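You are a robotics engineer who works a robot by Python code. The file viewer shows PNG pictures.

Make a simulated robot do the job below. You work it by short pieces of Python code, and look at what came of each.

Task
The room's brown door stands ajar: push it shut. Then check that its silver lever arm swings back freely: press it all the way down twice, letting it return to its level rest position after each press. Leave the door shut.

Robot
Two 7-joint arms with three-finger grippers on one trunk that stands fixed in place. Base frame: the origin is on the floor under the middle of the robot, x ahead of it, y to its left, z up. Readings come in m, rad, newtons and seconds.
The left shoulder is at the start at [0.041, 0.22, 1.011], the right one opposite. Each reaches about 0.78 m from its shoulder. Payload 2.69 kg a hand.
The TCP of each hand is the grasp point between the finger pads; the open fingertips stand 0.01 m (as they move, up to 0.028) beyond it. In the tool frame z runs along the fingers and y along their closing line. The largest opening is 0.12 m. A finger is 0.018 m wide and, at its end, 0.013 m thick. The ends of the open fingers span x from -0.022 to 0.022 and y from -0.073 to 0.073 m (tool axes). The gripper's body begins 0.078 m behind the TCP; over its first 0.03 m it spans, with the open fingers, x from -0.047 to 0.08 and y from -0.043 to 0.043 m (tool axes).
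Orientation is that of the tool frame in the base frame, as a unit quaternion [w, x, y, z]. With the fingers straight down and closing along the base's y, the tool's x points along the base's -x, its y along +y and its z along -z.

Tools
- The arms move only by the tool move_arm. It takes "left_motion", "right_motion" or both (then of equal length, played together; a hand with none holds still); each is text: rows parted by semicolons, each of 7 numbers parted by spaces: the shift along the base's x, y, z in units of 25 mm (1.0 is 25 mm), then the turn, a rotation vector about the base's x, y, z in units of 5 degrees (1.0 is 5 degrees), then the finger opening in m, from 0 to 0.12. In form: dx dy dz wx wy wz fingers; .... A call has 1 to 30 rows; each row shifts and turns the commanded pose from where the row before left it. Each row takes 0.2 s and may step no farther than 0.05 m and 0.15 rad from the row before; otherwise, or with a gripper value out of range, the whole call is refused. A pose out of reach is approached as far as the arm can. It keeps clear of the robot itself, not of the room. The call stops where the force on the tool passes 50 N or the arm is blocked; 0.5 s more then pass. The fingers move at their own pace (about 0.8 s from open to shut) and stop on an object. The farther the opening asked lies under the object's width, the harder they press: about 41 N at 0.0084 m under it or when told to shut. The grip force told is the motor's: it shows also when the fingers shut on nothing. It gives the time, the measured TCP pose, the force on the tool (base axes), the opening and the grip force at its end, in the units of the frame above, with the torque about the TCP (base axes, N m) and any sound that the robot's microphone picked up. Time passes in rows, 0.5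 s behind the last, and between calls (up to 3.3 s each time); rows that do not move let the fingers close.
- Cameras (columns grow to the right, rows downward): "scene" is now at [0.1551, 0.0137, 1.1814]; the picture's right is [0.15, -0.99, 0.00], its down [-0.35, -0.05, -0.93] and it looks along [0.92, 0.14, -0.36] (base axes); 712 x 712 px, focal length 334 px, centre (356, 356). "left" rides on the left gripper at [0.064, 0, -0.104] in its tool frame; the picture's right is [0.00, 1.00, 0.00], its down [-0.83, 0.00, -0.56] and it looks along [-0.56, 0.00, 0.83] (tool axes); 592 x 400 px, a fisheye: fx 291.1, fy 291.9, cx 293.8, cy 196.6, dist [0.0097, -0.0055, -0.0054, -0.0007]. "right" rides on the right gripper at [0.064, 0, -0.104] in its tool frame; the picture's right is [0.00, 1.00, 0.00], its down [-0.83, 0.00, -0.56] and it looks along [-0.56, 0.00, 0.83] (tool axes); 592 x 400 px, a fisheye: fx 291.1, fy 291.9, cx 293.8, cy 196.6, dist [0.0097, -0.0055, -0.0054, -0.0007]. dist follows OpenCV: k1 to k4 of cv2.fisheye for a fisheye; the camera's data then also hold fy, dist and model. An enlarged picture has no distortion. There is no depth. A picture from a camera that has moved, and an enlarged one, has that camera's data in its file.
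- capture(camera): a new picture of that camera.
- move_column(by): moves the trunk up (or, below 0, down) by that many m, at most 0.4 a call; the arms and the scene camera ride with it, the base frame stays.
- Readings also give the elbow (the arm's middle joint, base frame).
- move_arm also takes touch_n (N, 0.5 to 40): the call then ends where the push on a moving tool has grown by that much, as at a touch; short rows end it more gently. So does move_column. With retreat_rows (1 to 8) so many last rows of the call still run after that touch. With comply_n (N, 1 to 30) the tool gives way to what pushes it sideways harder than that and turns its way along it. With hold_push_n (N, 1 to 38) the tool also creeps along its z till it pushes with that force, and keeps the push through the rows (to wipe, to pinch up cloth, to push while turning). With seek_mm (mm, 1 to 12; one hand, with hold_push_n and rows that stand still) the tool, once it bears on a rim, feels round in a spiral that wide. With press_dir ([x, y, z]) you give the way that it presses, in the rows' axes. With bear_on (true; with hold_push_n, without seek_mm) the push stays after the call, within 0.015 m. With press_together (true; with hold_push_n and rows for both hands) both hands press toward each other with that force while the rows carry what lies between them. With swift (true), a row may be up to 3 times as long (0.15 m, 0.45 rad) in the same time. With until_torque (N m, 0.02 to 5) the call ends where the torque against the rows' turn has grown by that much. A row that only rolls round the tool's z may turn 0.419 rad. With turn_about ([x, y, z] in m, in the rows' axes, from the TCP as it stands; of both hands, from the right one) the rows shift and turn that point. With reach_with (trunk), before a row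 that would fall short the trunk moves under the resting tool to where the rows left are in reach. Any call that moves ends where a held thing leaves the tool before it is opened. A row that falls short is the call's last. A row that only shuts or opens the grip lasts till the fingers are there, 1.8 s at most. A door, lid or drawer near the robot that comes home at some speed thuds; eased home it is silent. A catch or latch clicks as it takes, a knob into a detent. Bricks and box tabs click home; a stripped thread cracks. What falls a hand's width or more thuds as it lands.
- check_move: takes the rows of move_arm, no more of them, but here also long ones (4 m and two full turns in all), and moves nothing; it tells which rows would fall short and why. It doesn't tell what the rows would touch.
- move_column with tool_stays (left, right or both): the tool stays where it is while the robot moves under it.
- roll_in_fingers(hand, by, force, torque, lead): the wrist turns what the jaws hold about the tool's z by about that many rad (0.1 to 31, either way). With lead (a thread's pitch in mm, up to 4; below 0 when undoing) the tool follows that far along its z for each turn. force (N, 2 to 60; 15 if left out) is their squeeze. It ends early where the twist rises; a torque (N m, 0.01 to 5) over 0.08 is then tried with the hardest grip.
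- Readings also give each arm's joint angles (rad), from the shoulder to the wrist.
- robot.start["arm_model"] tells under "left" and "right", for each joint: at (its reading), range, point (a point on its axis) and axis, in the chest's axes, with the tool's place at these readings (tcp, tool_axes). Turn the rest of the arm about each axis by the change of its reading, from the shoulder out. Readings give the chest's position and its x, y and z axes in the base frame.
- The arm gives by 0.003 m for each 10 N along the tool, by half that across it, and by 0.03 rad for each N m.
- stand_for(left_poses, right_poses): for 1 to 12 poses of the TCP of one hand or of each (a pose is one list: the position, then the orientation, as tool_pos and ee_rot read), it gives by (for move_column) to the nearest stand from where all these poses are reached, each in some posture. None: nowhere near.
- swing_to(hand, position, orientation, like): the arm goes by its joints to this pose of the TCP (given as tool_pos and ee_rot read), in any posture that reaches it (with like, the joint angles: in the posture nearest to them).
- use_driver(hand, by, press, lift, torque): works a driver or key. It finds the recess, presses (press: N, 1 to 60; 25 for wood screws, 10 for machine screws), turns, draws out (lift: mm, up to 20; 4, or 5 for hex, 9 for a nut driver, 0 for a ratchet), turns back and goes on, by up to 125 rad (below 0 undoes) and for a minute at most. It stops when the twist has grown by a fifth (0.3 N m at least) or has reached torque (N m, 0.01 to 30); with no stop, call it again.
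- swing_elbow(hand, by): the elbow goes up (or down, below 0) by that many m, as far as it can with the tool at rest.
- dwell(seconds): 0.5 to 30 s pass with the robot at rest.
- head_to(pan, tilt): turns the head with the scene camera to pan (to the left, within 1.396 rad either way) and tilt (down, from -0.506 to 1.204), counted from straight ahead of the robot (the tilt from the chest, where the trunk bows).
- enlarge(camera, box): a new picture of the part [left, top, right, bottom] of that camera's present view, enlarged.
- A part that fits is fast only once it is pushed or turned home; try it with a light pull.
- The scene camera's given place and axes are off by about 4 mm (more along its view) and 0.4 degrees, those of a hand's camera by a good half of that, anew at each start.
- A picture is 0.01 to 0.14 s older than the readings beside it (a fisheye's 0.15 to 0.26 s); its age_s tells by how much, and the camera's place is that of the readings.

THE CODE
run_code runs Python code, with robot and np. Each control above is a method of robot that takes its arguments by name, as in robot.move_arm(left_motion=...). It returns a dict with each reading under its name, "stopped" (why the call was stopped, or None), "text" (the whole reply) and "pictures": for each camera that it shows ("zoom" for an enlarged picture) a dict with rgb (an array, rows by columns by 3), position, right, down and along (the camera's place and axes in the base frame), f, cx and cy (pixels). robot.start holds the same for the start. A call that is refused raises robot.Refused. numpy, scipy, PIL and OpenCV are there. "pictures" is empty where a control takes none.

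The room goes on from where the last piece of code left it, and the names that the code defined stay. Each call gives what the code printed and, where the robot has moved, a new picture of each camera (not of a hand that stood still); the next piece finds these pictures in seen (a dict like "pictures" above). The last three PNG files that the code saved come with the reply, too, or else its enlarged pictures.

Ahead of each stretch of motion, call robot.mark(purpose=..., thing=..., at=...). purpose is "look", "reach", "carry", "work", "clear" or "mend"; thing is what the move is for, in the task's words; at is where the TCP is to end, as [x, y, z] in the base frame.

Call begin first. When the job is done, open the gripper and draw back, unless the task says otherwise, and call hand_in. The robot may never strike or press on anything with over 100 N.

Request:
begin()

```text
The code runs in /workdir/runs/start0.
time: 0.0
left_tool_pos: [0.3517, 0.2039, 1.1336]
left_ee_rot: [0.0, 0.0, 1.0, 0.0]
left_wrist_force: [-1.2, -0.1, 0.1]
left_ft_torque: [-0.02, 0.0, 0.03]
left_width: 0.1199
left_grip_force: 0.0
left_joint angles: [2.96, 0.621, 1.285, 1.421, -0.798, -2.009, 0.855]
left_elbow: [0.1812, 0.3675, 1.2194]
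right_tool_pos: [0.2784, -0.0382, 1.1673]
right_ee_rot: [0.0, 0.001, 1.0, 0.0]
right_wrist_force: [0.9, 0.4, -1.0]
right_ft_torque: [0.01, -0.01, 0.01]
right_width: 0.1198
right_grip_force: 0.0
right_joint angles: [2.96, 0.227, 1.566, 1.29, -0.621, -1.993, 1.279]
right_elbow: [0.1964, -0.2584, 1.2571]
trunk travel left (down, up): [-0.378, 0.06]
chest position: [0.0219, 0.0002, 1.0161]
chest axes: [[0.9296, -0.0002, -0.3686], [0.0002, 1.0, 0.0], [0.3686, -0.0001, 0.9296]]
head pan, tilt: [0.147, 0.365]
at 0 s; pictures: scene, right, left
```

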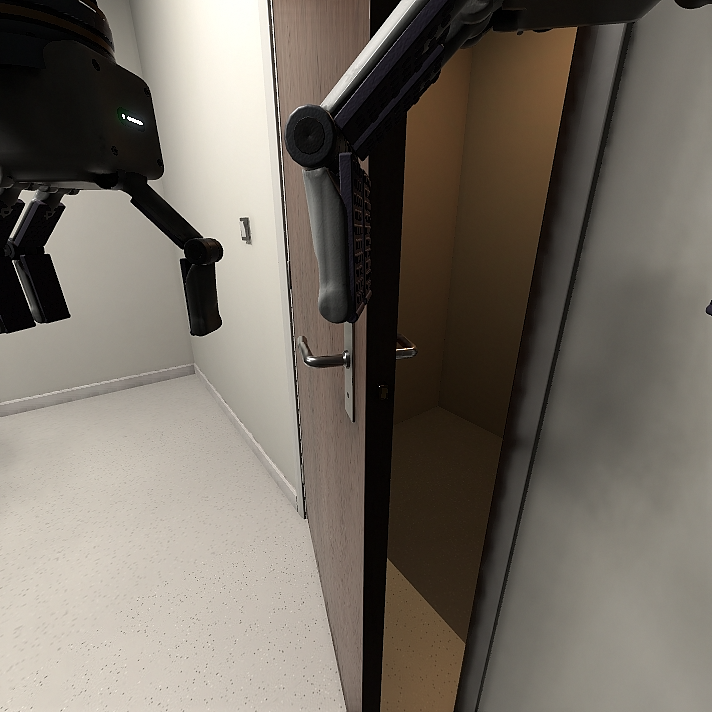

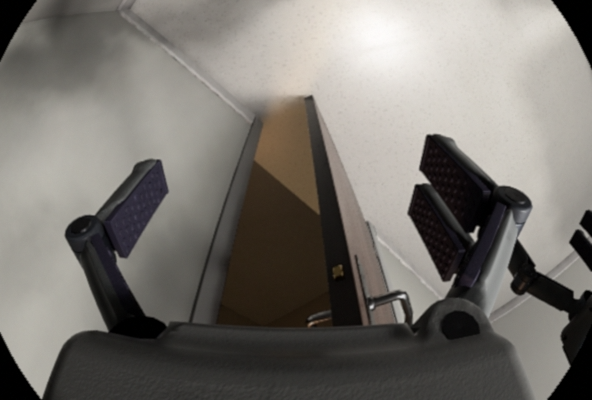

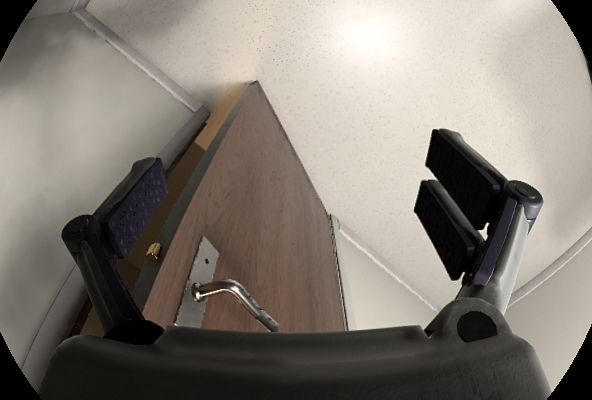

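```python
s=robot.start
print(s.keys())
for k,p in s['pictures'].items():
    print(k,{a:b for a,b in p.items() if a!='rgb'})
print(s['arm_model'])
from PIL import Image
r=robot.enlarge(camera='scene',box=[270,290,440,460])
z1=r['pictures']['zoom'];print({a:b for a,b in z1.items() if a!='rgb'}, z1['rgb'].shape)
r=robot.enlarge(camera='left',box=[120,200,300,350])
z2=r['pictures']['zoom'];print({a:b for a,b in z2.items() if a!='rgb'}, z2['rgb'].shape)
r=robot.enlarge(camera='right',box=[280,220,430,350])
z3=r['pictures']['zoom'];print({a:b for a,b in z3.items() if a!='rgb'}, z3['rgb'].shape)
```

```text
dict_keys(['stopped', 'text', 'time', 'left_tool_pos', 'left_ee_rot', 'left_wrist_force', 'left_ft_torque', 'left_width', 'left_grip_force', 'left_joint angles', 'left_elbow', 'right_tool_pos', 'right_ee_rot', 'right_wrist_force', 'right_ft_torque', 'right_width', 'right_grip_force', 'right_joint angles', 'right_elbow', 'trunk travel left (down, up)', 'chest position', 'chest axes', 'head pan, tilt', 'pictures', 'arm_model'])
scene {'position': array([0.1551, 0.0137, 1.1814]), 'right': array([ 0.1454, -0.9894,  0.    ]), 'down': array([-0.3528, -0.0519, -0.9343]), 'along': array([ 0.9243,  0.1359, -0.3566]), 'f': 333.5, 'cx': 356.0, 'cy': 356.0, 'age_s': 0.082}
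right {'position': array([ 0.2137, -0.0384,  1.2709]), 'right': array([-4.4e-03,  1.0e+00,  4.0e-04]), 'down': array([0.8304, 0.0035, 0.5572]), 'along': array([ 0.5571,  0.0028, -0.8304]), 'f': 291.1, 'cx': 293.8, 'cy': 196.6, 'fy': 291.9, 'dist': array([ 0.0097, -0.0055, -0.0054, -0.0007]), 'model': 'fisheye', 'age_s': 0.204}
left {'position': array([0.2882, 0.2032, 1.2362]), 'right': array([ 4.7e-03,  1.0e+00, -4.0e-04]), 'down': array([ 0.8314, -0.0037,  0.5557]), 'along': array([ 0.5557, -0.0029, -0.8314]), 'f': 291.1, 'cx': 293.8, 'cy': 196.6, 'fy': 291.9, 'dist': array([ 0.0097, -0.0055, -0.0054, -0.0007]), 'model': 'fisheye', 'age_s': 0.174}
{'left': {'at': [2.96008, 0.62186, 1.28491, 1.41983, -0.79779, -2.00835, 0.85521], 'range': [[-1.15192, 2.96706], [-0.40143, 2.56563], [-2.56563, 2.56563], [0.03491, 2.51327], [-2.86234, 2.86234], [-2.00713, 2.00713], [-3.00197, 3.00197]], 'point': [[0.02, 0.1542, 0.0], [0.02, 0.2202, 0.0], [0.0328, 0.2711, 0.0698], [0.0735, 0.3678, 0.2469], [0.11, 0.3286, 0.3199], [0.1824, 0.2037, 0.432], [0.2027, 0.2037, 0.3809]], 'axis': [[0.0, -1.0, 0.0], [-0.9836, 0.0, 0.1806], [-0.1468, -0.5825, -0.7994], [0.914, 0.2293, -0.3348], [-0.3961, 0.6834, -0.6133], [-0.7013, -0.6563, -0.2783], [-0.3689, 0.0002, 0.9295]], 'slides': [False, False, False, False, False, False, False], 'tcp': [0.2637, 0.2037, 0.2272], 'tool_axes': [[-0.9295, -0.0003, -0.3689], [-0.0002, 1.0, -0.0003], [0.3689, -0.0002, -0.9295]]}, 'right': {'at': [2.96008, 0.22742, 1.56573, 1.28997, -0.62221, -1.99282, 1.27933], 'range': [[-1.15192, 2.96706], [-0.40143, 2.56563], [-2.56563, 2.56563], [0.03491, 2.51327], [-2.86234, 2.86234], [-2.00713, 2.00713], [-3.00197, 3.00197]], 'point': [[0.02, -0.1542, 0.0], [0.02, -0.2202, 0.0], [0.0354, -0.2399, 0.0837], [0.0725, -0.2583, 0.2853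], [0.0849, -0.1969, 0.3507], [0.1019, -0.0373, 0.4381], [0.1221, -0.0372, 0.3869]], 'axis': [[0.0, -1.0, 0.0], [0.9836, 0.0, -0.1806], [0.1759, -0.2254, 0.9582], [-0.9833, 0.0049, 0.1817], [0.0926, 0.8736, 0.4778], [0.8902, -0.2876, 0.3533], [0.3689, 0.0003, -0.9295]], 'slides': [False, False, False, False, False, False, False], 'tcp': [0.1832, -0.0372, 0.2332], 'tool_axes': [[-0.9295, 0.0004, -0.3689], [0.0002, 1.0, 0.0004], [0.3689, 0.0003, -0.9295]]}}
{'position': array([0.1551, 0.0137, 1.1814]), 'right': array([ 0.1454, -0.9894,  0.    ]), 'down': array([-0.3528, -0.0519, -0.9343]), 'along': array([ 0.9243,  0.1359, -0.3566]), 'f': 1396.7, 'cx': 360.2, 'cy': 276.4, 'age_s': 0.082} (712, 712, 3)
{'position': array([0.2882, 0.2032, 1.2362]), 'right': array([ 4.7e-03,  1.0e+00, -4.0e-04]), 'down': array([ 0.8314, -0.0037,  0.5557]), 'along': array([ 0.5557, -0.0029, -0.8314]), 'f': 753.3, 'cx': 574.3, 'cy': 38.5, 'age_s': 0.174} (592, 592, 3)
{'position': array([ 0.2137, -0.0384,  1.2709]), 'right': array([-4.4e-03,  1.0e+00,  4.0e-04]), 'down': array([0.8304, 0.0035, 0.5572]), 'along': array([ 0.5571,  0.0028, -0.8304]), 'f': 963.7, 'cx': 50.2, 'cy': -47.1, 'age_s': 0.204} (592, 592, 3)
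at 0 s; pictures: 002_zoom.png, 003_zoom.png, 004_zoom.png
```

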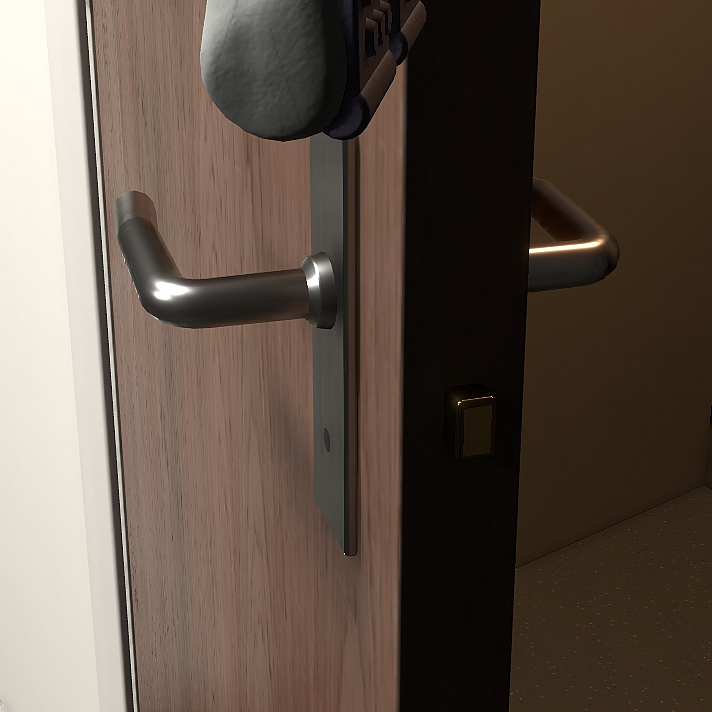

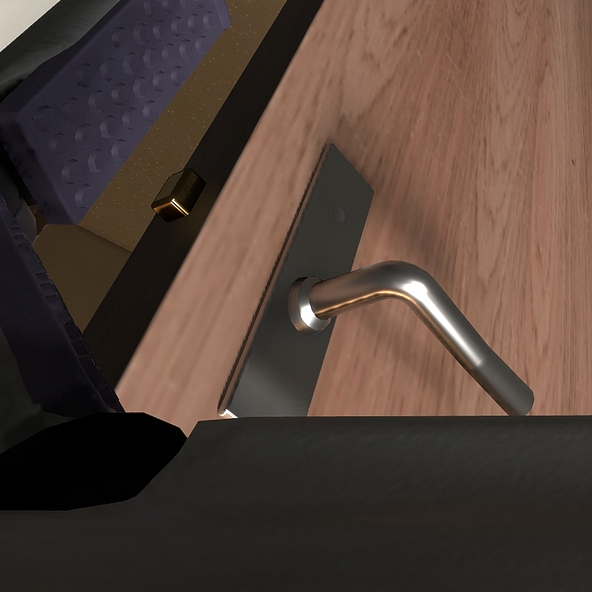

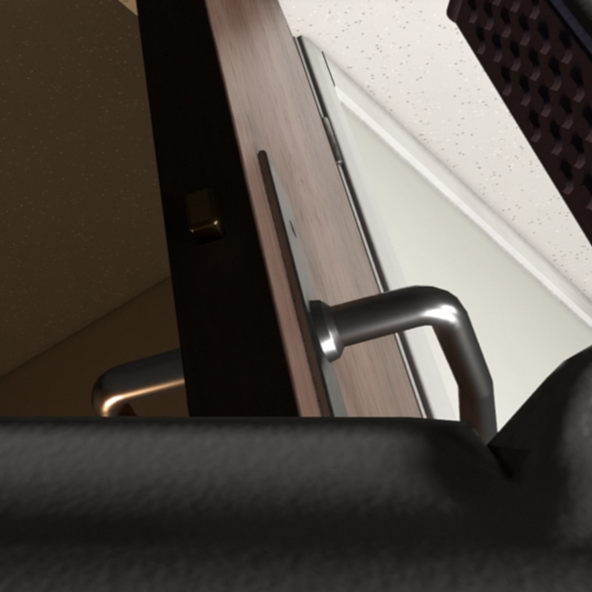

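```python
import cv2
np.set_printoptions(precision=4,suppress=True)
def ray(p,u,v):
    if p.get('model')=='fisheye':
        K=np.array([[p['f'],0,p['cx']],[0,p['fy'],p['cy']],[0,0,1.]])
        x,y=cv2.fisheye.undistortPoints(np.array([[[u,v]]],float),K,np.array(p['dist'],float))[0,0]
    else:
        x,y=(u-p['cx'])/p['f'],(v-p['cy'])/p.get('fy',p['f'])
    d=x*np.array(p['right'])+y*np.array(p['down'])+np.array(p['along'])
    return np.array(p['position']),d/np.linalg.norm(d)
def proj(p,X):
    d=np.array(X)-p['position'];c=np.array([d@p['right'],d@p['down'],d@p['along']])
    if p.get('model')=='fisheye':
        r=np.hypot(c[0],c[1]);th=np.arctan2(r,c[2]);k=p['dist']
        td=th*(1+k[0]*th**2+k[1]*th**4+k[2]*th**6+k[3]*th**8)
        return np.array([p['cx']+p['f']*td*c[0]/r,p['cy']+p['fy']*td*c[1]/r])
    return np.array([p['cx']+p['f']*c[0]/c[2],p['cy']+p['f']*c[1]/c[2]])
def tri(*obs):
    A=np.zeros((3,3));b=np.zeros(3);R=[]
    for p,u,v in obs:
        o,d=ray(p,u,v);M=np.eye(3)-np.outer(d,d);A+=M;b+=M@o;R.append((o,M))
    X=np.linalg.solve(A,b)
    return X,np.array([np.linalg.norm(M@(X-o)) for o,M in R])
def onz(p,u,v,z=0):
    o,d=ray(p,u,v);return o+d*(z-o[2])/d[2]
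P=s['pictures'];S0,L0,R0=P['scene'],P['left'],P['right']
print('rose',tri((z1,312,292),(z2,316,301),(z3,335,328)))
print('bend',tri((z1,170,300),(z2,405,280),(z3,440,308)))
print('tip',tri((z1,133,205),(z2,521,401)))
print('plate low near',tri((z1,348,555),(z2,331,143),(z3,263,151)))
print('plate low far',tri((z1,315,502),(z2,374,190)))
print('key',tri((z1,326,440),(z2,340,215),(z3,293,227)))
print('latch',tri((z1,477,402),(z2,172,207),(z3,205,230)))
print('door floor near (L,R)',onz(L0,257,81),onz(R0,312,96),tri((L0,257,81),(R0,312,96)))
print('door floor far',onz(S0,306,518),onz(L0,331,214),onz(R0,369,222))
print('jamb near',onz(L0,208,109),onz(R0,262,119))
print('wall',onz(S0,195,373),onz(S0,296,508),onz(L0,200,108),onz(L0,85,10),onz(R0,255,117),onz(R0,130,8))
for cam,box in [('scene',[250,420,400,570]),('left',[170,50,290,170]),('right',[220,60,340,180])]:
    r=robot.enlarge(camera=cam,box=box);globals()['zz_'+cam]=r['pictures']['zoom']
```

```text
rose (array([0.5751, 0.0871, 1.0168]), array([0.0054, 0.0031, 0.0024]))
bend (array([0.5604, 0.1296, 1.0172]), array([0.0063, 0.0032, 0.0033]))
tip (array([0.657 , 0.1754, 1.0154]), array([0.003, 0.003]))
plate low near (array([0.561 , 0.0721, 0.9266]), array([0.006 , 0.0028, 0.0033]))
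plate low far (array([0.5906, 0.0916, 0.9295]), array([0.0043, 0.0043]))
key (array([0.5793, 0.0826, 0.9601]), array([0.006 , 0.0036, 0.0028]))
latch (array([0.5295, 0.0294, 1.0029]), array([0.0055, 0.003 , 0.0027]))
door floor near (L,R) [0.5274 0.046  0.    ] [0.5327 0.0438 0.    ] (array([ 0.5307,  0.0448, -0.003 ]), array([0.0028, 0.0028]))
door floor far [1.2209 0.3913 0.    ] [1.2271 0.3976 0.    ] [1.2394 0.3977 0.    ]
jamb near [ 0.6429 -0.1825 -0.    ] [ 0.6414 -0.1812  0.    ]
wall [2.5988 1.7991 0.    ] [1.2684 0.452  0.    ] [ 0.6357 -0.2198  0.    ] [ 0.0687 -0.7678  0.    ] [ 0.6312 -0.213   0.    ] [ 0.059  -0.7693  0.    ]
at 0 s; pictures: 005_zoom.png, 006_zoom.png, 007_zoom.png
```

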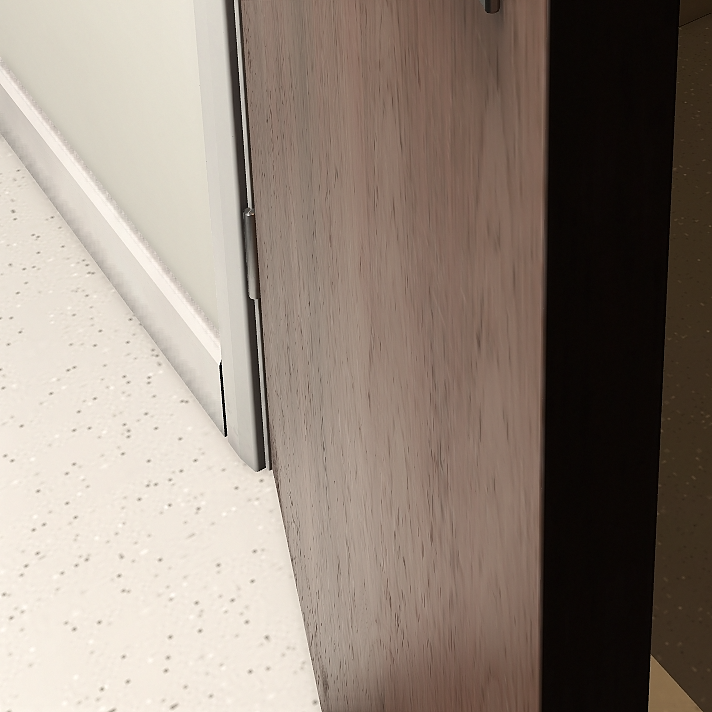

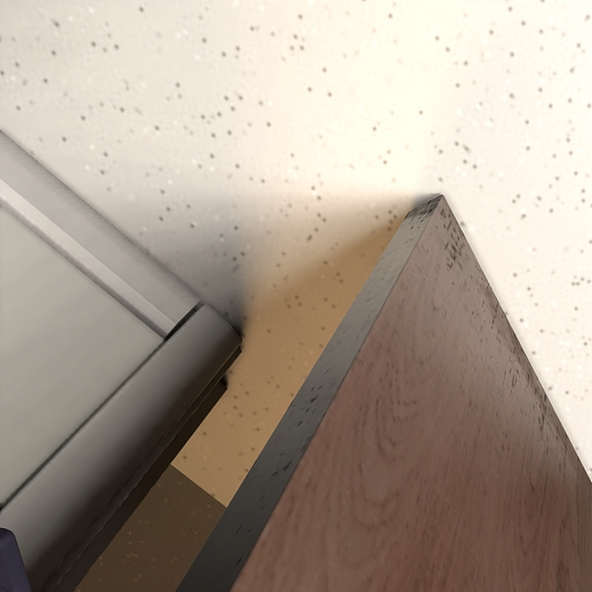

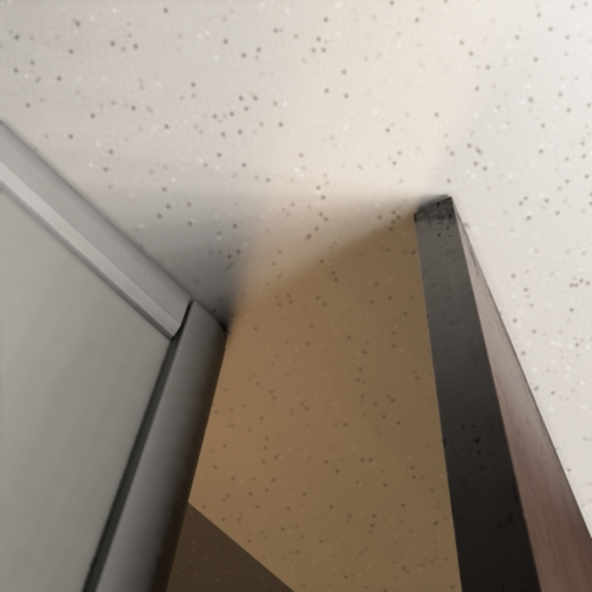

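```python
from scipy.spatial.transform import Rotation as Rot, Slerp
print('hinge',tri((zz_scene,251,255),(z3,333,140)), onz(zz_scene,273,468,0.005), onz(zz_scene,260,470,0), onz(zz_scene,226,436,0))
print('door corner',tri((zz_left,442,194),(zz_right,451,196)),onz(zz_left,442,194,.006),onz(zz_right,451,196,.006))
print('door corner back',onz(zz_left,410,210,.006),onz(zz_right,415,213,.006))
print('casing',onz(zz_left,203,303),onz(zz_left,241,335),onz(zz_left,241,349),onz(zz_left,226,385),onz(zz_right,192,300),onz(zz_right,227,331))
# door's vertical edge from the three zooms (horizontal bearings)
def bear(obs):
    A=np.zeros((2,2));b=np.zeros(2)
    for p,u,v in obs:
        o,d=ray(p,u,v);d=d[:2]/np.linalg.norm(d[:2]);M=np.eye(2)-np.outer(d,d);A+=M;b+=M@o[:2]
    return np.linalg.solve(A,b)
print('edge',bear([(z1,404,300),(z2,220,197),(z3,255,220)]),bear([(z2,220,197),(z3,255,220)]))
def toolR(head,pitch=0,roll=0):
    h,p=np.radians([head,pitch])
    z=np.array([np.cos(h)*np.cos(p),np.sin(h)*np.cos(p),-np.sin(p)]);y=np.array([-np.sin(h),np.cos(h),0]);x=np.cross(y,z)
    return Rot.from_matrix(np.c_[x,y,z])*Rot.from_rotvec([0,0,np.radians(roll)])
def wxyz(R): q=R.as_quat();return [q[3],q[0],q[1],q[2]]
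def fromq(q): return Rot.from_quat([q[1],q[2],q[3],q[0]])
def rows(p0,R0,poses):
    out=[]
    for p,R,w in poses:
        d=(np.array(p)-p0)/0.025;rv=np.degrees((R*R0.inv()).as_rotvec())/5
        out.append(' '.join('%.4f'%a for a in list(d)+list(rv))+' %.4f'%w);p0=np.array(p);R0=R
    return '; '.join(out)
p0=np.array(s['left_tool_pos']);Rs=fromq(s['left_ee_rot'])
for head in (-30,-38,-45):
    ps=[([0.55,0.16,1.13],toolR(head),0),([0.725,-0.06,1.12],toolR(head),0),([0.745,-0.015,1.07],toolR(head),0),([0.73,-0.03,0.98],toolR(head),0)]
    print(head,robot.check_move(left_motion=rows(p0,Rs,ps))['text'])
    print(robot.stand_for(left_poses=[list(p)+wxyz(R) for p,R,w in ps])['text'])
for x in (0.8,0.85,0.9):
    print(x,robot.stand_for(left_poses=[[x,-0.03,1.04]+wxyz(toolR(-35))])['text'])
```

```text
hinge (array([1.3763, 0.4447, 0.1011]), array([0.0019, 0.0019])) [1.2142 0.3822 0.005 ] [1.2147 0.395  0.    ] [1.2482 0.4379 0.    ]
door corner (array([ 0.525 ,  0.0467, -0.0039]), array([0.0026, 0.0026])) [0.5206 0.0487 0.006 ] [0.5252 0.0453 0.006 ]
door corner back [0.535  0.0164 0.006 ] [0.5411 0.0115 0.006 ]
casing [ 0.6246 -0.2039  0.    ] [ 0.6573 -0.1707  0.    ] [ 0.6719 -0.1732  0.    ] [ 0.7101 -0.1957  0.    ] [ 0.6282 -0.2087  0.    ] [ 0.6599 -0.1755  0.    ]
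edge [0.524  0.0508] [0.527  0.0478]
-30 every row is in reach
by: 0.0
-38 every row is in reach
by: None
-45 every row is in reach
by: None
0.8 by: None
0.85 by: None
0.9 by: None
at 0 s; pictures: scene
```

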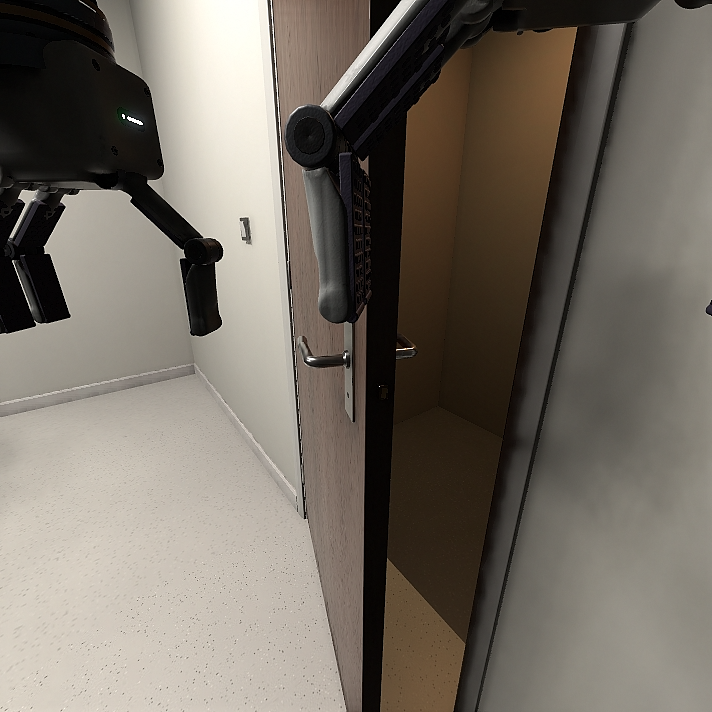

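```python
am=s['arm_model']['left'];C0=np.array(s['chest position']);CA=np.array(s['chest axes']).T
def fk(q):
    R=np.eye(3);t=np.zeros(3);pts=[]
    for i in range(7):
        pt=np.array(am['point'][i]);a=np.array(am['axis'][i]);a=a/np.linalg.norm(a)
        pts.append(C0+CA@(R@pt+t))
        Ri=Rot.from_rotvec(a*(q[i]-am['at'][i])).as_matrix()
        t=t+R@(pt-Ri@pt);R=R@Ri
    return C0+CA@(R@np.array(am['tcp'])+t),CA@R@np.array(am['tool_axes']).T,np.array(pts)
q0=np.array(am['at']);p,R,pts=fk(q0);print(p,R,pts)
SH=pts[1]
for e in (0.035,0.1,0.2,0.3,0.4,0.5,0.6,0.8):
    q=q0.copy();q[3]=e;pp=fk(q)[2];print(e,np.linalg.norm(pp[5]-pp[1]))
H=np.array([1.218,0.387,0]);A0=26.2;A1=45.3
def dpt(a,r,n,z):
    a=np.radians(a);return H+r*np.array([-np.cos(a),-np.sin(a),0])+n*np.array([-np.sin(a),np.cos(a),0])+[0,0,z]
def dco(a,X):
    a=np.radians(a);d=np.array(X)-H;return np.array([d@[-np.cos(a),-np.sin(a),0],d@[-np.sin(a),np.cos(a),0],d[2]])
for nme,X in dict(rose=[0.5751, 0.0871, 1.0168],bend=[0.5604, 0.1296, 1.0172],tip=[0.657 , 0.1754, 1.0154],pl1=[0.561 , 0.0721, 0.9266],pl2=[0.5906, 0.0916, 0.9295],key=[0.5793, 0.0826, 0.9601]).items():
    c=dco(A0,X);print(nme,c,dpt(A1,*c))
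def wd(p,R): return np.linalg.norm(np.array(p)-0.2203*R.apply([0,0,1])-SH)
for head in (-25,-30,-35,-40,-45):
    R=toolR(head);z=R.apply([0,0,1])
    print(head,[round(wd(x,R),3) for x in (dpt(A1,.68,0,1.12)-.025*z,dpt(A1,.70,0,1.14)-.025*z,dpt(A1,.63,.05,1.06),dpt(A1,.65,.05,.98))])
# plate top
o,d=ray(z2,222,412);n0=np.array([-np.sin(np.radians(A0)),np.cos(np.radians(A0)),0]);X=o+d*((H-o)@n0+0.006)/(d@n0);print('plate top',dco(A0,X))
```

```text
[0.3508 0.2038 1.1301] [[-1.     -0.0001  0.0003]
 [-0.0001  1.     -0.0002]
 [-0.0003 -0.0002 -1.    ]] [[0.0405 0.1544 1.0087]
 [0.0405 0.2204 1.0087]
 [0.0782 0.2713 1.0689]
 [0.1813 0.368  1.2185]
 [0.2421 0.3287 1.2729]
 [0.3507 0.2038 1.3505]
 [0.3508 0.2038 1.2955]]
0.035 0.5609137960659432
0.1 0.5621376845419805
0.2 0.5628629049058733
0.3 0.5621835274794043
0.4 0.560101249376051
0.5 0.5566212900537215
0.6 0.5517523791902192
0.8 0.5379000423109749
rose [0.7093 0.0148 1.0168] [ 0.7086 -0.1068  1.0168]
bend [0.7037 0.0594 1.0172] [ 0.6808 -0.0714  1.0172]
tip [0.5968 0.0578 1.0154] [0.7571 0.0035 1.0154]
pl1 [0.7285 0.0075 0.9266] [ 0.7002 -0.1255  0.9266]
pl2 [0.6934 0.012  0.9295] [ 0.7218 -0.0974  0.9295]
key [0.7075 0.0089 0.9601] [ 0.7141 -0.1096  0.9601]
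-25 [np.float64(0.534), np.float64(0.532), np.float64(0.525), np.float64(0.514)]
-30 [np.float64(0.536), np.float64(0.533), np.float64(0.528), np.float64(0.517)]
-35 [np.float64(0.54), np.float64(0.536), np.float64(0.534), np.float64(0.523)]
-40 [np.float64(0.547), np.float64(0.543), np.float64(0.543), np.float64(0.53)]
-45 [np.float64(0.556), np.float64(0.551), np.float64(0.553), np.float64(0.54)]
plate top [0.73   0.006  1.0796]
at 0 s; pictures: none, as the robot has not moved
```

```python
def ease(N,ramp=3):
    v=np.minimum(1,np.minimum(np.arange(1,N+1),np.arange(N,0,-1))/(ramp));c=np.cumsum(v);return c/c[-1]
ZP=1.125;RP=0.68;TIP=0.026
def pushpose(a,gap=0):
    R=toolR(a-90+10);return dpt(a,RP,gap,ZP)-TIP*R.apply([0,0,1]),R
p1,R1=pushpose(A0,0.03)
sl=Slerp([0,1],Rot.concatenate([Rs,R1]))
ps=[(p0+(p1-p0)*t,sl(t),max(0,0.12*(1-1.5*t))) for t in ease(16)]
m=rows(p0,Rs,ps)
print(p1,robot.check_move(left_motion=rows(p0,Rs,ps+[(*pushpose(a),0) for a in np.linspace(A0,A1+1,10)]))['text'])
def show(r):
    print({k:r[k] for k in r if k.startswith('left') or k in('stopped','time','chest position')})
    print([l for l in r['text'].split('\n') if not l.startswith(('left','right','chest','head','trunk','time'))])
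robot.mark(purpose='reach',thing='brown door',at=list(map(float,p1)))
r=robot.move_arm(left_motion=m);show(r)
```

```text
[0.5793 0.1347 1.125 ] every row is in reach
{'stopped': None, 'time': 3.8, 'left_tool_pos': [0.58, 0.1365, 1.1232], 'left_ee_rot': [0.632, 0.32, 0.628, -0.321], 'left_wrist_force': [-0.1, 0.0, -0.7], 'left_ft_torque': [-0.04, -0.02, 0.0], 'left_width': 0.0002, 'left_grip_force': 33.7, 'left_joint angles': [1.946, 0.941, 1.967, 1.585, -0.89, -0.483, -0.618], 'left_elbow': [0.2376, 0.4379, 1.0183], "left joints allow a turn about the tool's z of": [2.618, -5.061], 'chest position': [0.0221, -0.0001, 1.018]}
[]
at 4 s; pictures: scene, left
```

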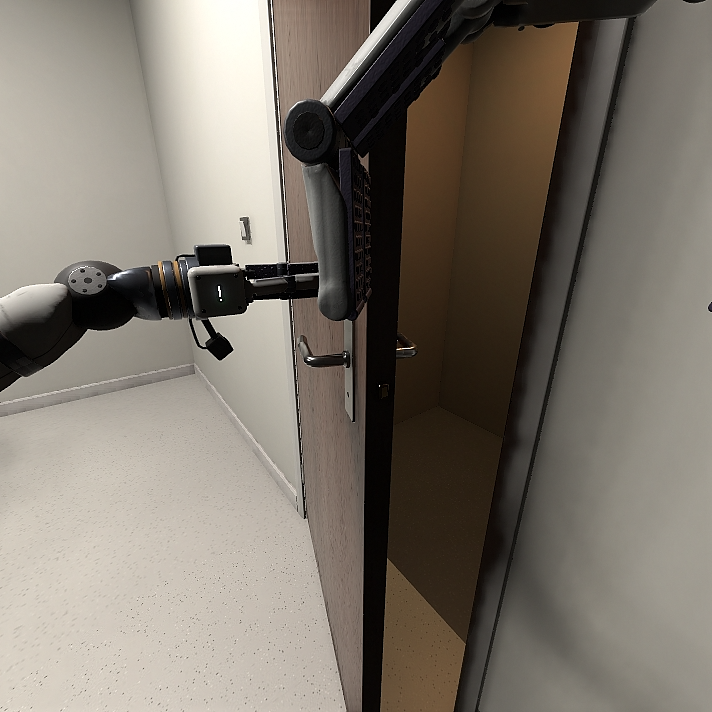

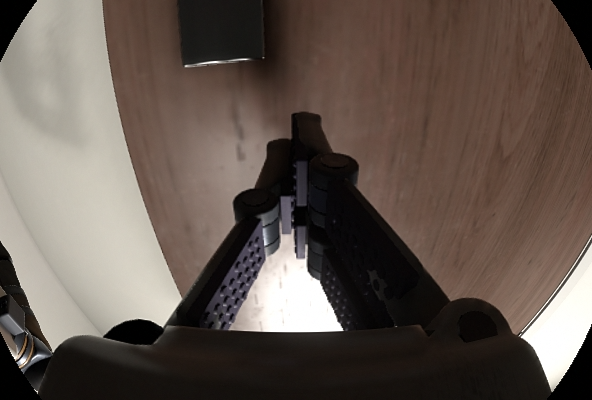

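```python
L1=seen['left'];S1=seen['scene']
X,e=tri((L1,185,67),(z2,222,412));print('plate top',X,e,dco(A0,X))
cur=(p1,R1)
AE=41.5;Ltot=0.03+RP*np.radians(AE-A0)
v=np.array([2,3.5,4.5,5,5,5,5,5,6,7,8,9,10,10,10,10,10,10,10,10,10,10,9,8,7,6,5,4.]);c=np.cumsum(v)/v.sum()*Ltot
ps=[(*(pushpose(A0,0.03-d) if d<0.03 else pushpose(A0+np.degrees((d-0.03)/RP))),0) for d in c]
robot.mark(purpose='work',thing='brown door',at=list(map(float,pushpose(A1)[0])))
r=robot.move_arm(left_motion=rows(*cur,ps));show(r);cur=ps[-1][:2];print(cur[0])
```

```text
plate top [0.5602 0.0701 1.0796] [0.0001 0.0001] [0.7302 0.0061 1.0796]
{'stopped': None, 'time': 9.8, 'left_tool_pos': [0.689, -0.046, 1.1231], 'left_ee_rot': [0.668, 0.233, 0.667, -0.235], 'left_wrist_force': [-0.5, -0.3, 0.7], 'left_ft_torque': [0.0, -0.01, -0.04], 'left_width': 0.0002, 'left_grip_force': 33.4, 'left_joint angles': [2.541, 0.136, 0.833, 1.115, -0.819, 0.209, 0.073], 'left_elbow': [0.2924, 0.2388, 1.1593], "left joints allow a turn about the tool's z of": [4.014, -6.109], 'chest position': [0.0219, -0.0003, 1.0193]}
[]
[ 0.6884 -0.0474  1.125 ]
at 10 s; pictures: scene, left
```

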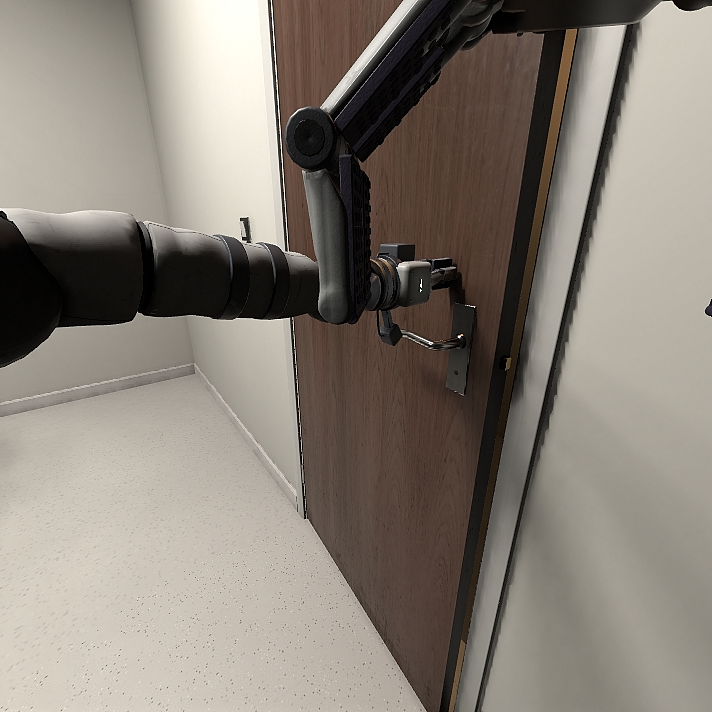

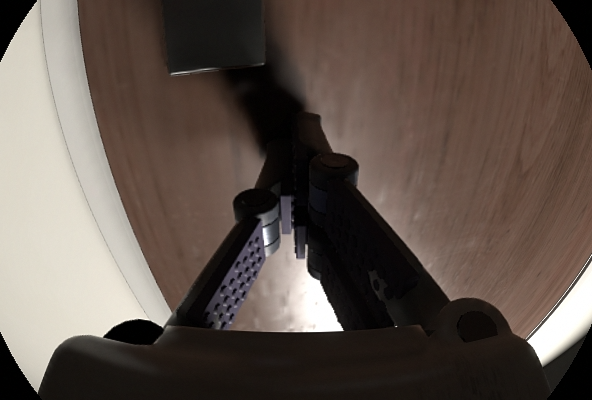

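```python
L2=seen['left'];S2=seen['scene']
X,e=tri((L2,170,75),(S2,475,306));print('plate top',X,e,dco(AE,X))
ps=[(*pushpose(a),0) for a in np.linspace(AE,46.8,19)[1:]]
m=rows(*cur,ps);print(robot.check_move(left_motion=m)['text'])
r=robot.move_arm(left_motion=m,touch_n=22);show(r)
print(dco(A1,r['left_tool_pos']))
```

```text
plate top [ 0.6627 -0.0891  1.0759] [0.001 0.001] [0.7314 0.0113 1.0759]
every row is in reach
{'stopped': "stopped in row 15 (left hand): the force on the tool changed by as much as was asked; the commanded pose now lies on the row's line, as far along as the tool got", 'time': 13.3, 'left_tool_pos': [0.7139, -0.0773, 1.1233], 'left_ee_rot': [0.674, 0.213, 0.675, -0.211], 'left_wrist_force': [-5.1, 4.0, -0.2], 'left_ft_torque': [-0.02, 0.01, -0.02], 'left_width': 0.0002, 'left_grip_force': 33.1, 'left_joint angles': [2.478, -0.054, 0.761, 0.85, -0.717, 0.148, 0.096], 'left_elbow': [0.3004, 0.1859, 1.14], "left joints allow a turn about the tool's z of": [1.92, -6.109], 'chest position': [0.0214, -0.0002, 1.0193]}
["stopped in row 15 (left hand): the force on the tool changed by as much as was asked; the commanded pose now lies on the row's line, as far along as the tool got"]
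[0.6846 0.0317 1.1233]
at 13 s; pictures: scene, left
```

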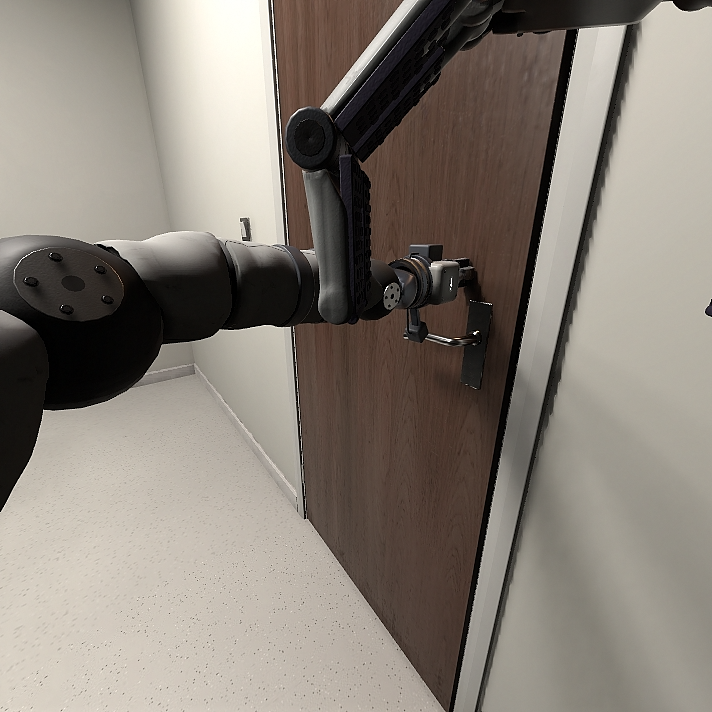

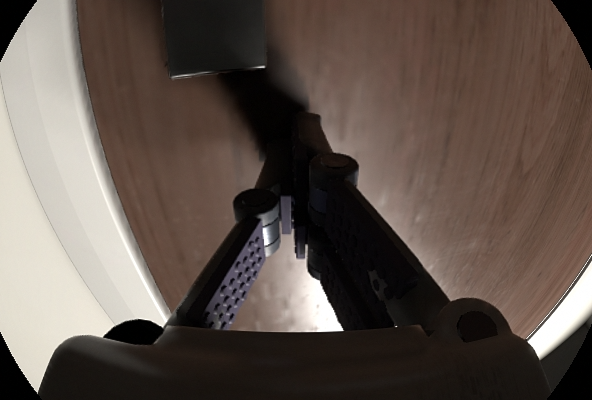

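```python
print(r['text'])
za=robot.enlarge(camera='scene',box=[440,280,570,410])['pictures']['zoom']
zb=robot.enlarge(camera='scene',box=[400,590,520,710])['pictures']['zoom']
zc=robot.enlarge(camera='left',box=[10,0,210,200])['pictures']['zoom']
```

```text
time: 13.3
left_tool_pos: [0.7139, -0.0773, 1.1233]
left_ee_rot: [0.674, 0.213, 0.675, -0.211]
left_wrist_force: [-5.1, 4.0, -0.2]
left_ft_torque: [-0.02, 0.01, -0.02]
left_width: 0.0002
left_grip_force: 33.1
left_joint angles: [2.478, -0.054, 0.761, 0.85, -0.717, 0.148, 0.096]
left_elbow: [0.3004, 0.1859, 1.14]
right_tool_pos: [0.2785, -0.0374, 1.1675]
right_ee_rot: [0.001, 0.001, 1.0, 0.0]
right_wrist_force: [0.3, 0.0, 0.0]
right_ft_torque: [0.01, -0.01, 0.0]
right_width: 0.1198
right_grip_force: 0.0
right_joint angles: [2.96, 0.229, 1.564, 1.292, -0.621, -1.991, 1.279]
right_elbow: [0.1964, -0.2578, 1.2576]
left joints allow a turn about the tool's z of: [1.92, -6.109]
trunk travel left (down, up): [-0.378, 0.06]
chest position: [0.0214, -0.0002, 1.0193]
chest axes: [[0.9302, -0.0001, -0.3672], [0.0, 1.0, -0.0002], [0.3672, 0.0002, 0.9302]]
head pan, tilt: [0.147, 0.365]
stopped in row 15 (left hand): the force on the tool changed by as much as was asked; the commanded pose now lies on the row's line, as far along as the tool got
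at 13 s; pictures: 026_zoom.png, 027_zoom.png, 028_zoom.png
```

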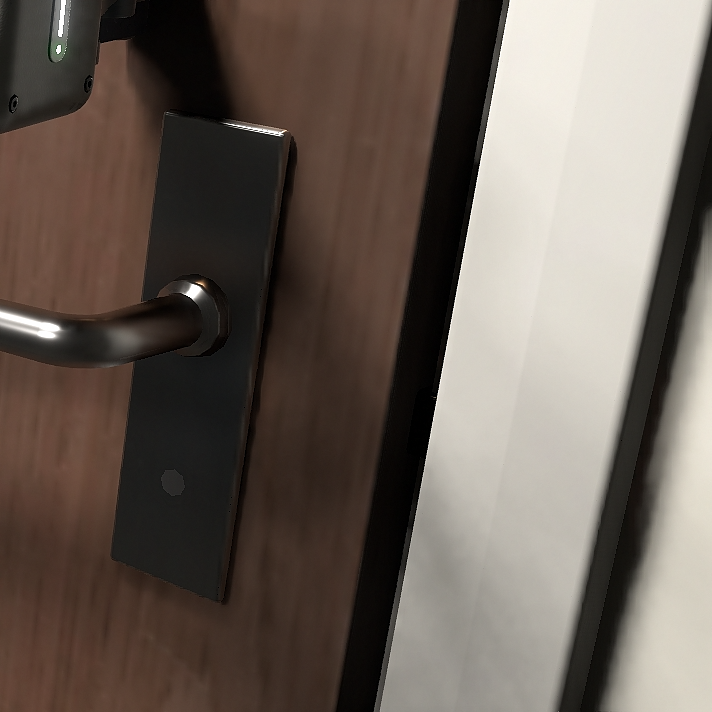

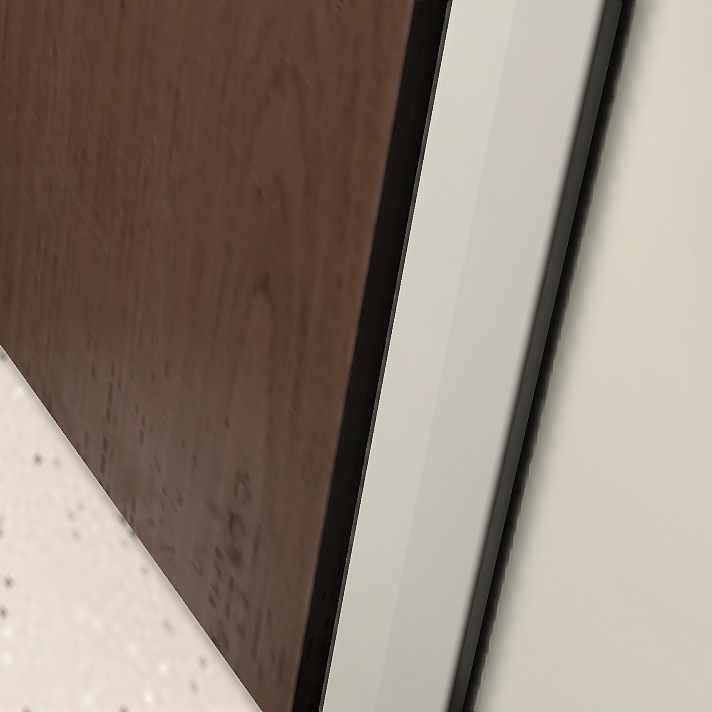

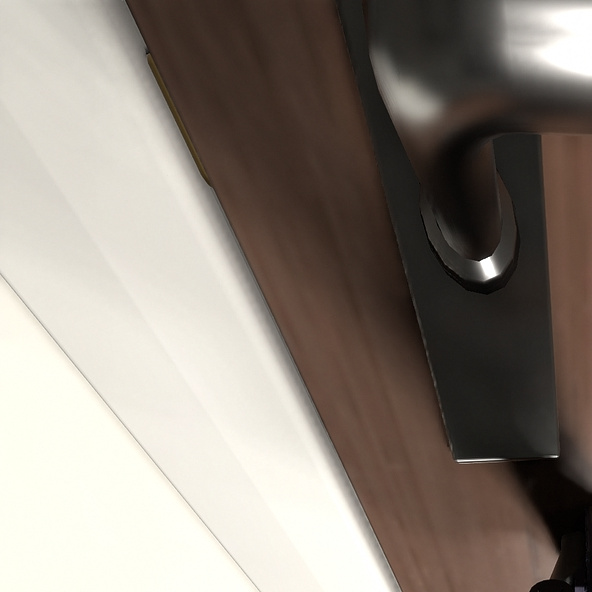

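```python
nin=np.array([np.sin(np.radians(46)),-np.cos(np.radians(46)),0])
def rel(ds,w=0): return '; '.join(' '.join('%.4f'%a for a in list(np.array(d)/0.025)+[0,0,0])+' %.4f'%w for d in ds)
m=rel([nin*0.002]*15);print(robot.check_move(left_motion=m)['text'])
pa=np.array(r['left_tool_pos'])
robot.mark(purpose='work',thing='brown door',at=list(map(float,pa+nin*0.015)))
r=robot.move_arm(left_motion=m,touch_n=32);show(r)
print(dco(A1,r['left_tool_pos']),(np.array(r['left_tool_pos'])-pa)@nin)
za=robot.enlarge(camera='scene',box=[440,280,570,410])['pictures']['zoom']
zc=robot.enlarge(camera='left',box=[10,0,210,200])['pictures']['zoom']
```

```text
every row is in reach
{'stopped': "stopped in row 8 (left hand): the force on the tool changed by as much as was asked; the commanded pose now lies on the row's line, as far along as the tool got", 'time': 15.4, 'left_tool_pos': [0.717, -0.0811, 1.123], 'left_ee_rot': [0.673, 0.217, 0.673, -0.214], 'left_wrist_force': [-13.2, 7.3, 1.0], 'left_ft_torque': [-0.06, -0.02, -0.18], 'left_width': 0.0002, 'left_grip_force': 33.2, 'left_joint angles': [2.419, -0.049, 0.864, 0.778, -0.82, 0.093, 0.089], 'left_elbow': [0.3097, 0.185, 1.1262], "left joints allow a turn about the tool's z of": [2.443, -6.109], 'chest position': [0.0201, -0.0006, 1.0185]}
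["stopped in row 8 (left hand): the force on the tool changed by as much as was asked; the commanded pose now lies on the row's line, as far along as the tool got"]
[0.6851 0.0269 1.123 ] 0.00486965518879401
at 15 s; pictures: scene, left, 031_zoom.png, 032_zoom.png
```

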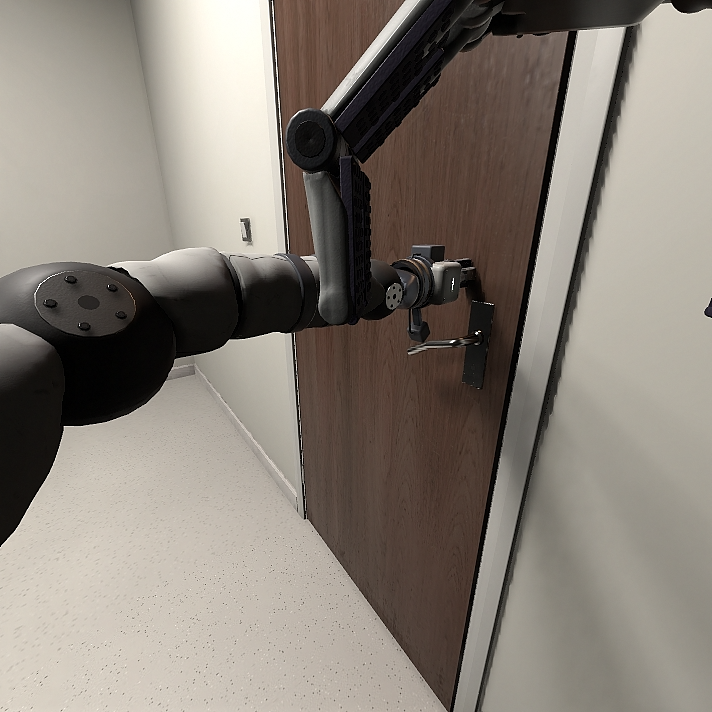

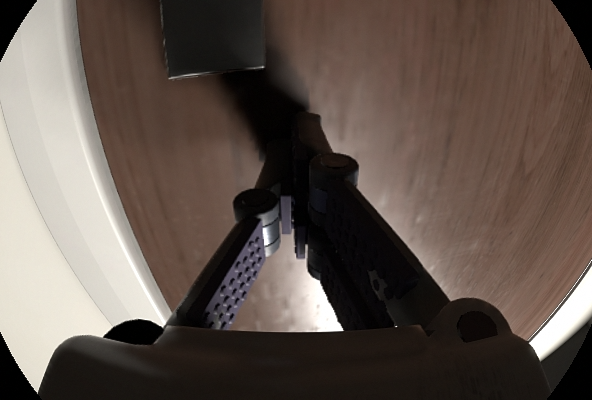

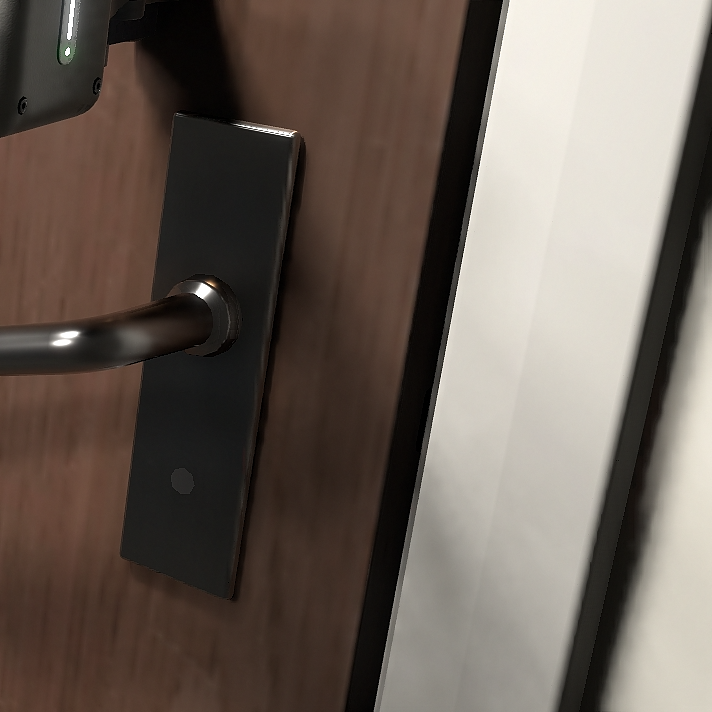

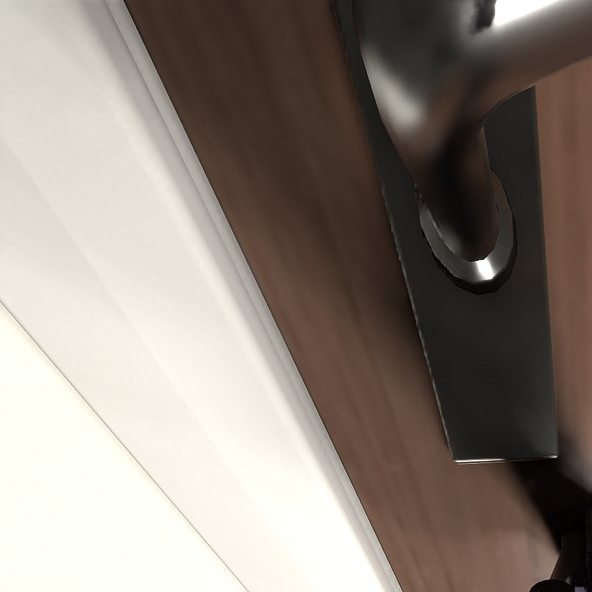

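```python
zd=robot.enlarge(camera='scene',box=[390,280,510,400])['pictures']['zoom']
ze=robot.enlarge(camera='left',box=[0,0,400,400])['pictures']['zoom']
print('plate top',tri((za,297,133),(zc,456,462)),tri((za,175,113),(zc,556,457)))
print('rose',tri((za,205,280),(zc,483,275)))
im=(255*(za['rgb']/255.)**0.4).astype(np.uint8);Image.fromarray(im).save('a.png');Image.fromarray(zd['rgb']).save('b.png');Image.fromarray(ze['rgb']).save('c.png')
```

```text
plate top (array([ 0.6941, -0.1231,  1.0749]), array([0.0019, 0.0019])) (array([ 0.7161, -0.0934,  1.0745]), array([0.001, 0.001]))
rose (array([ 0.7068, -0.1071,  1.0273]), array([0.0022, 0.0022]))
at 15 s; pictures: a.png, b.png, c.png
```

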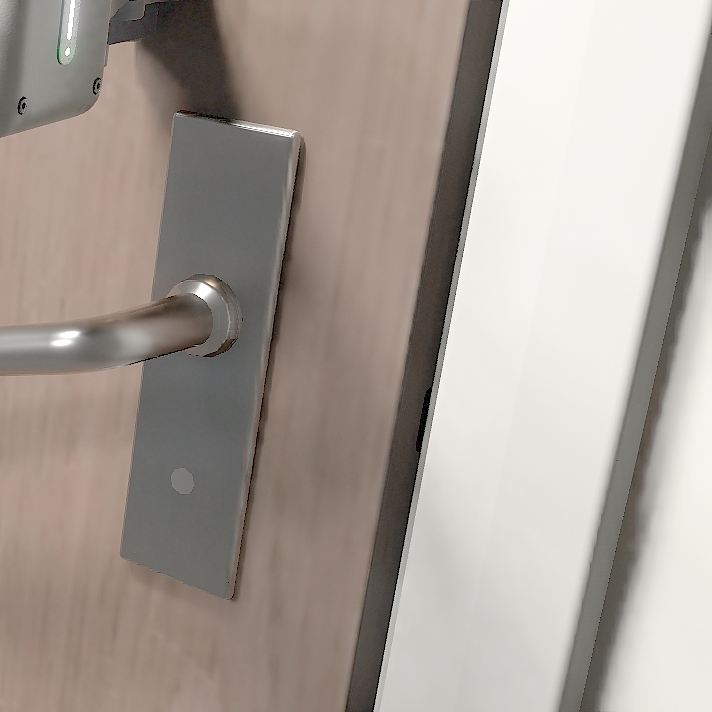

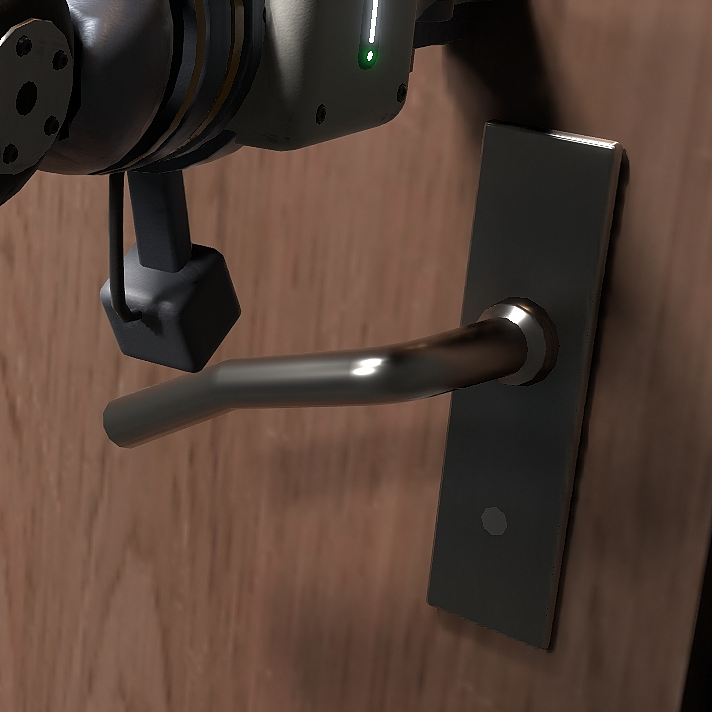

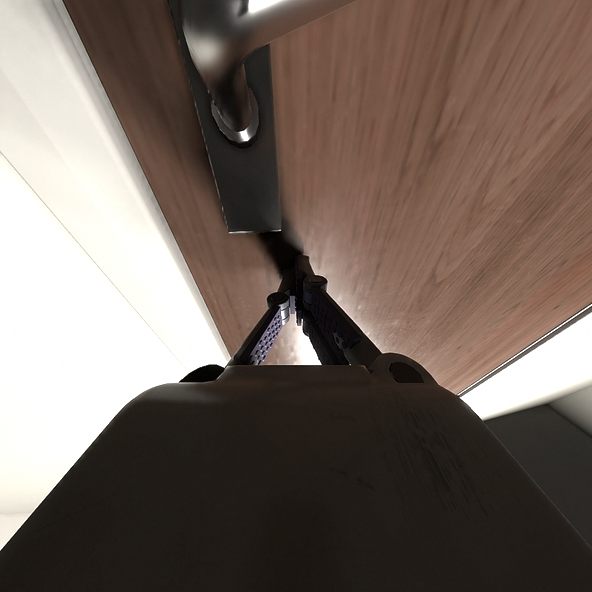

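```python
m=rel([nin*0.0015]*20);print(robot.check_move(left_motion=m)['text'])
r=robot.move_arm(left_motion=m,touch_n=31);show(r)
print(dco(A1,r['left_tool_pos']),(np.array(r['left_tool_pos'])-pa)@nin)
za=robot.enlarge(camera='scene',box=[440,280,570,410])['pictures']['zoom']
zc=robot.enlarge(camera='left',box=[10,0,210,200])['pictures']['zoom']
```

```text
left hand would fall short: row 18 (row 18: the arm is stretched; short by 0.003 m and 0.0 rad; no clear posture reaches the last pose from here; with reach_with the robot looks for a place from which the rows are in reach)
{'stopped': "stopped in row 8 (left hand): the force on the tool changed by as much as was asked; the commanded pose now lies on the row's line, as far along as the tool got", 'time': 17.5, 'left_tool_pos': [0.7211, -0.083, 1.1194], 'left_ee_rot': [0.672, 0.217, 0.675, -0.214], 'left_wrist_force': [0.1, 0.5, -0.3], 'left_ft_torque': [0.02, -0.01, -0.02], 'left_width': 0.0002, 'left_grip_force': 33.3, 'left_joint angles': [2.389, -0.052, 0.918, 0.74, -0.897, 0.061, 0.108], 'left_elbow': [0.3083, 0.183, 1.1186], "left joints allow a turn about the tool's z of": [2.443, -6.109], 'chest position': [0.0219, 0.0001, 1.0185]}
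['heard: click, thud', "stopped in row 8 (left hand): the force on the tool changed by as much as was asked; the commanded pose now lies on the row's line, as far along as the tool got"]
[0.6836 0.0226 1.1194] 0.009138799274054569
at 18 s; pictures: scene, left, 038_zoom.png, 039_zoom.png
```

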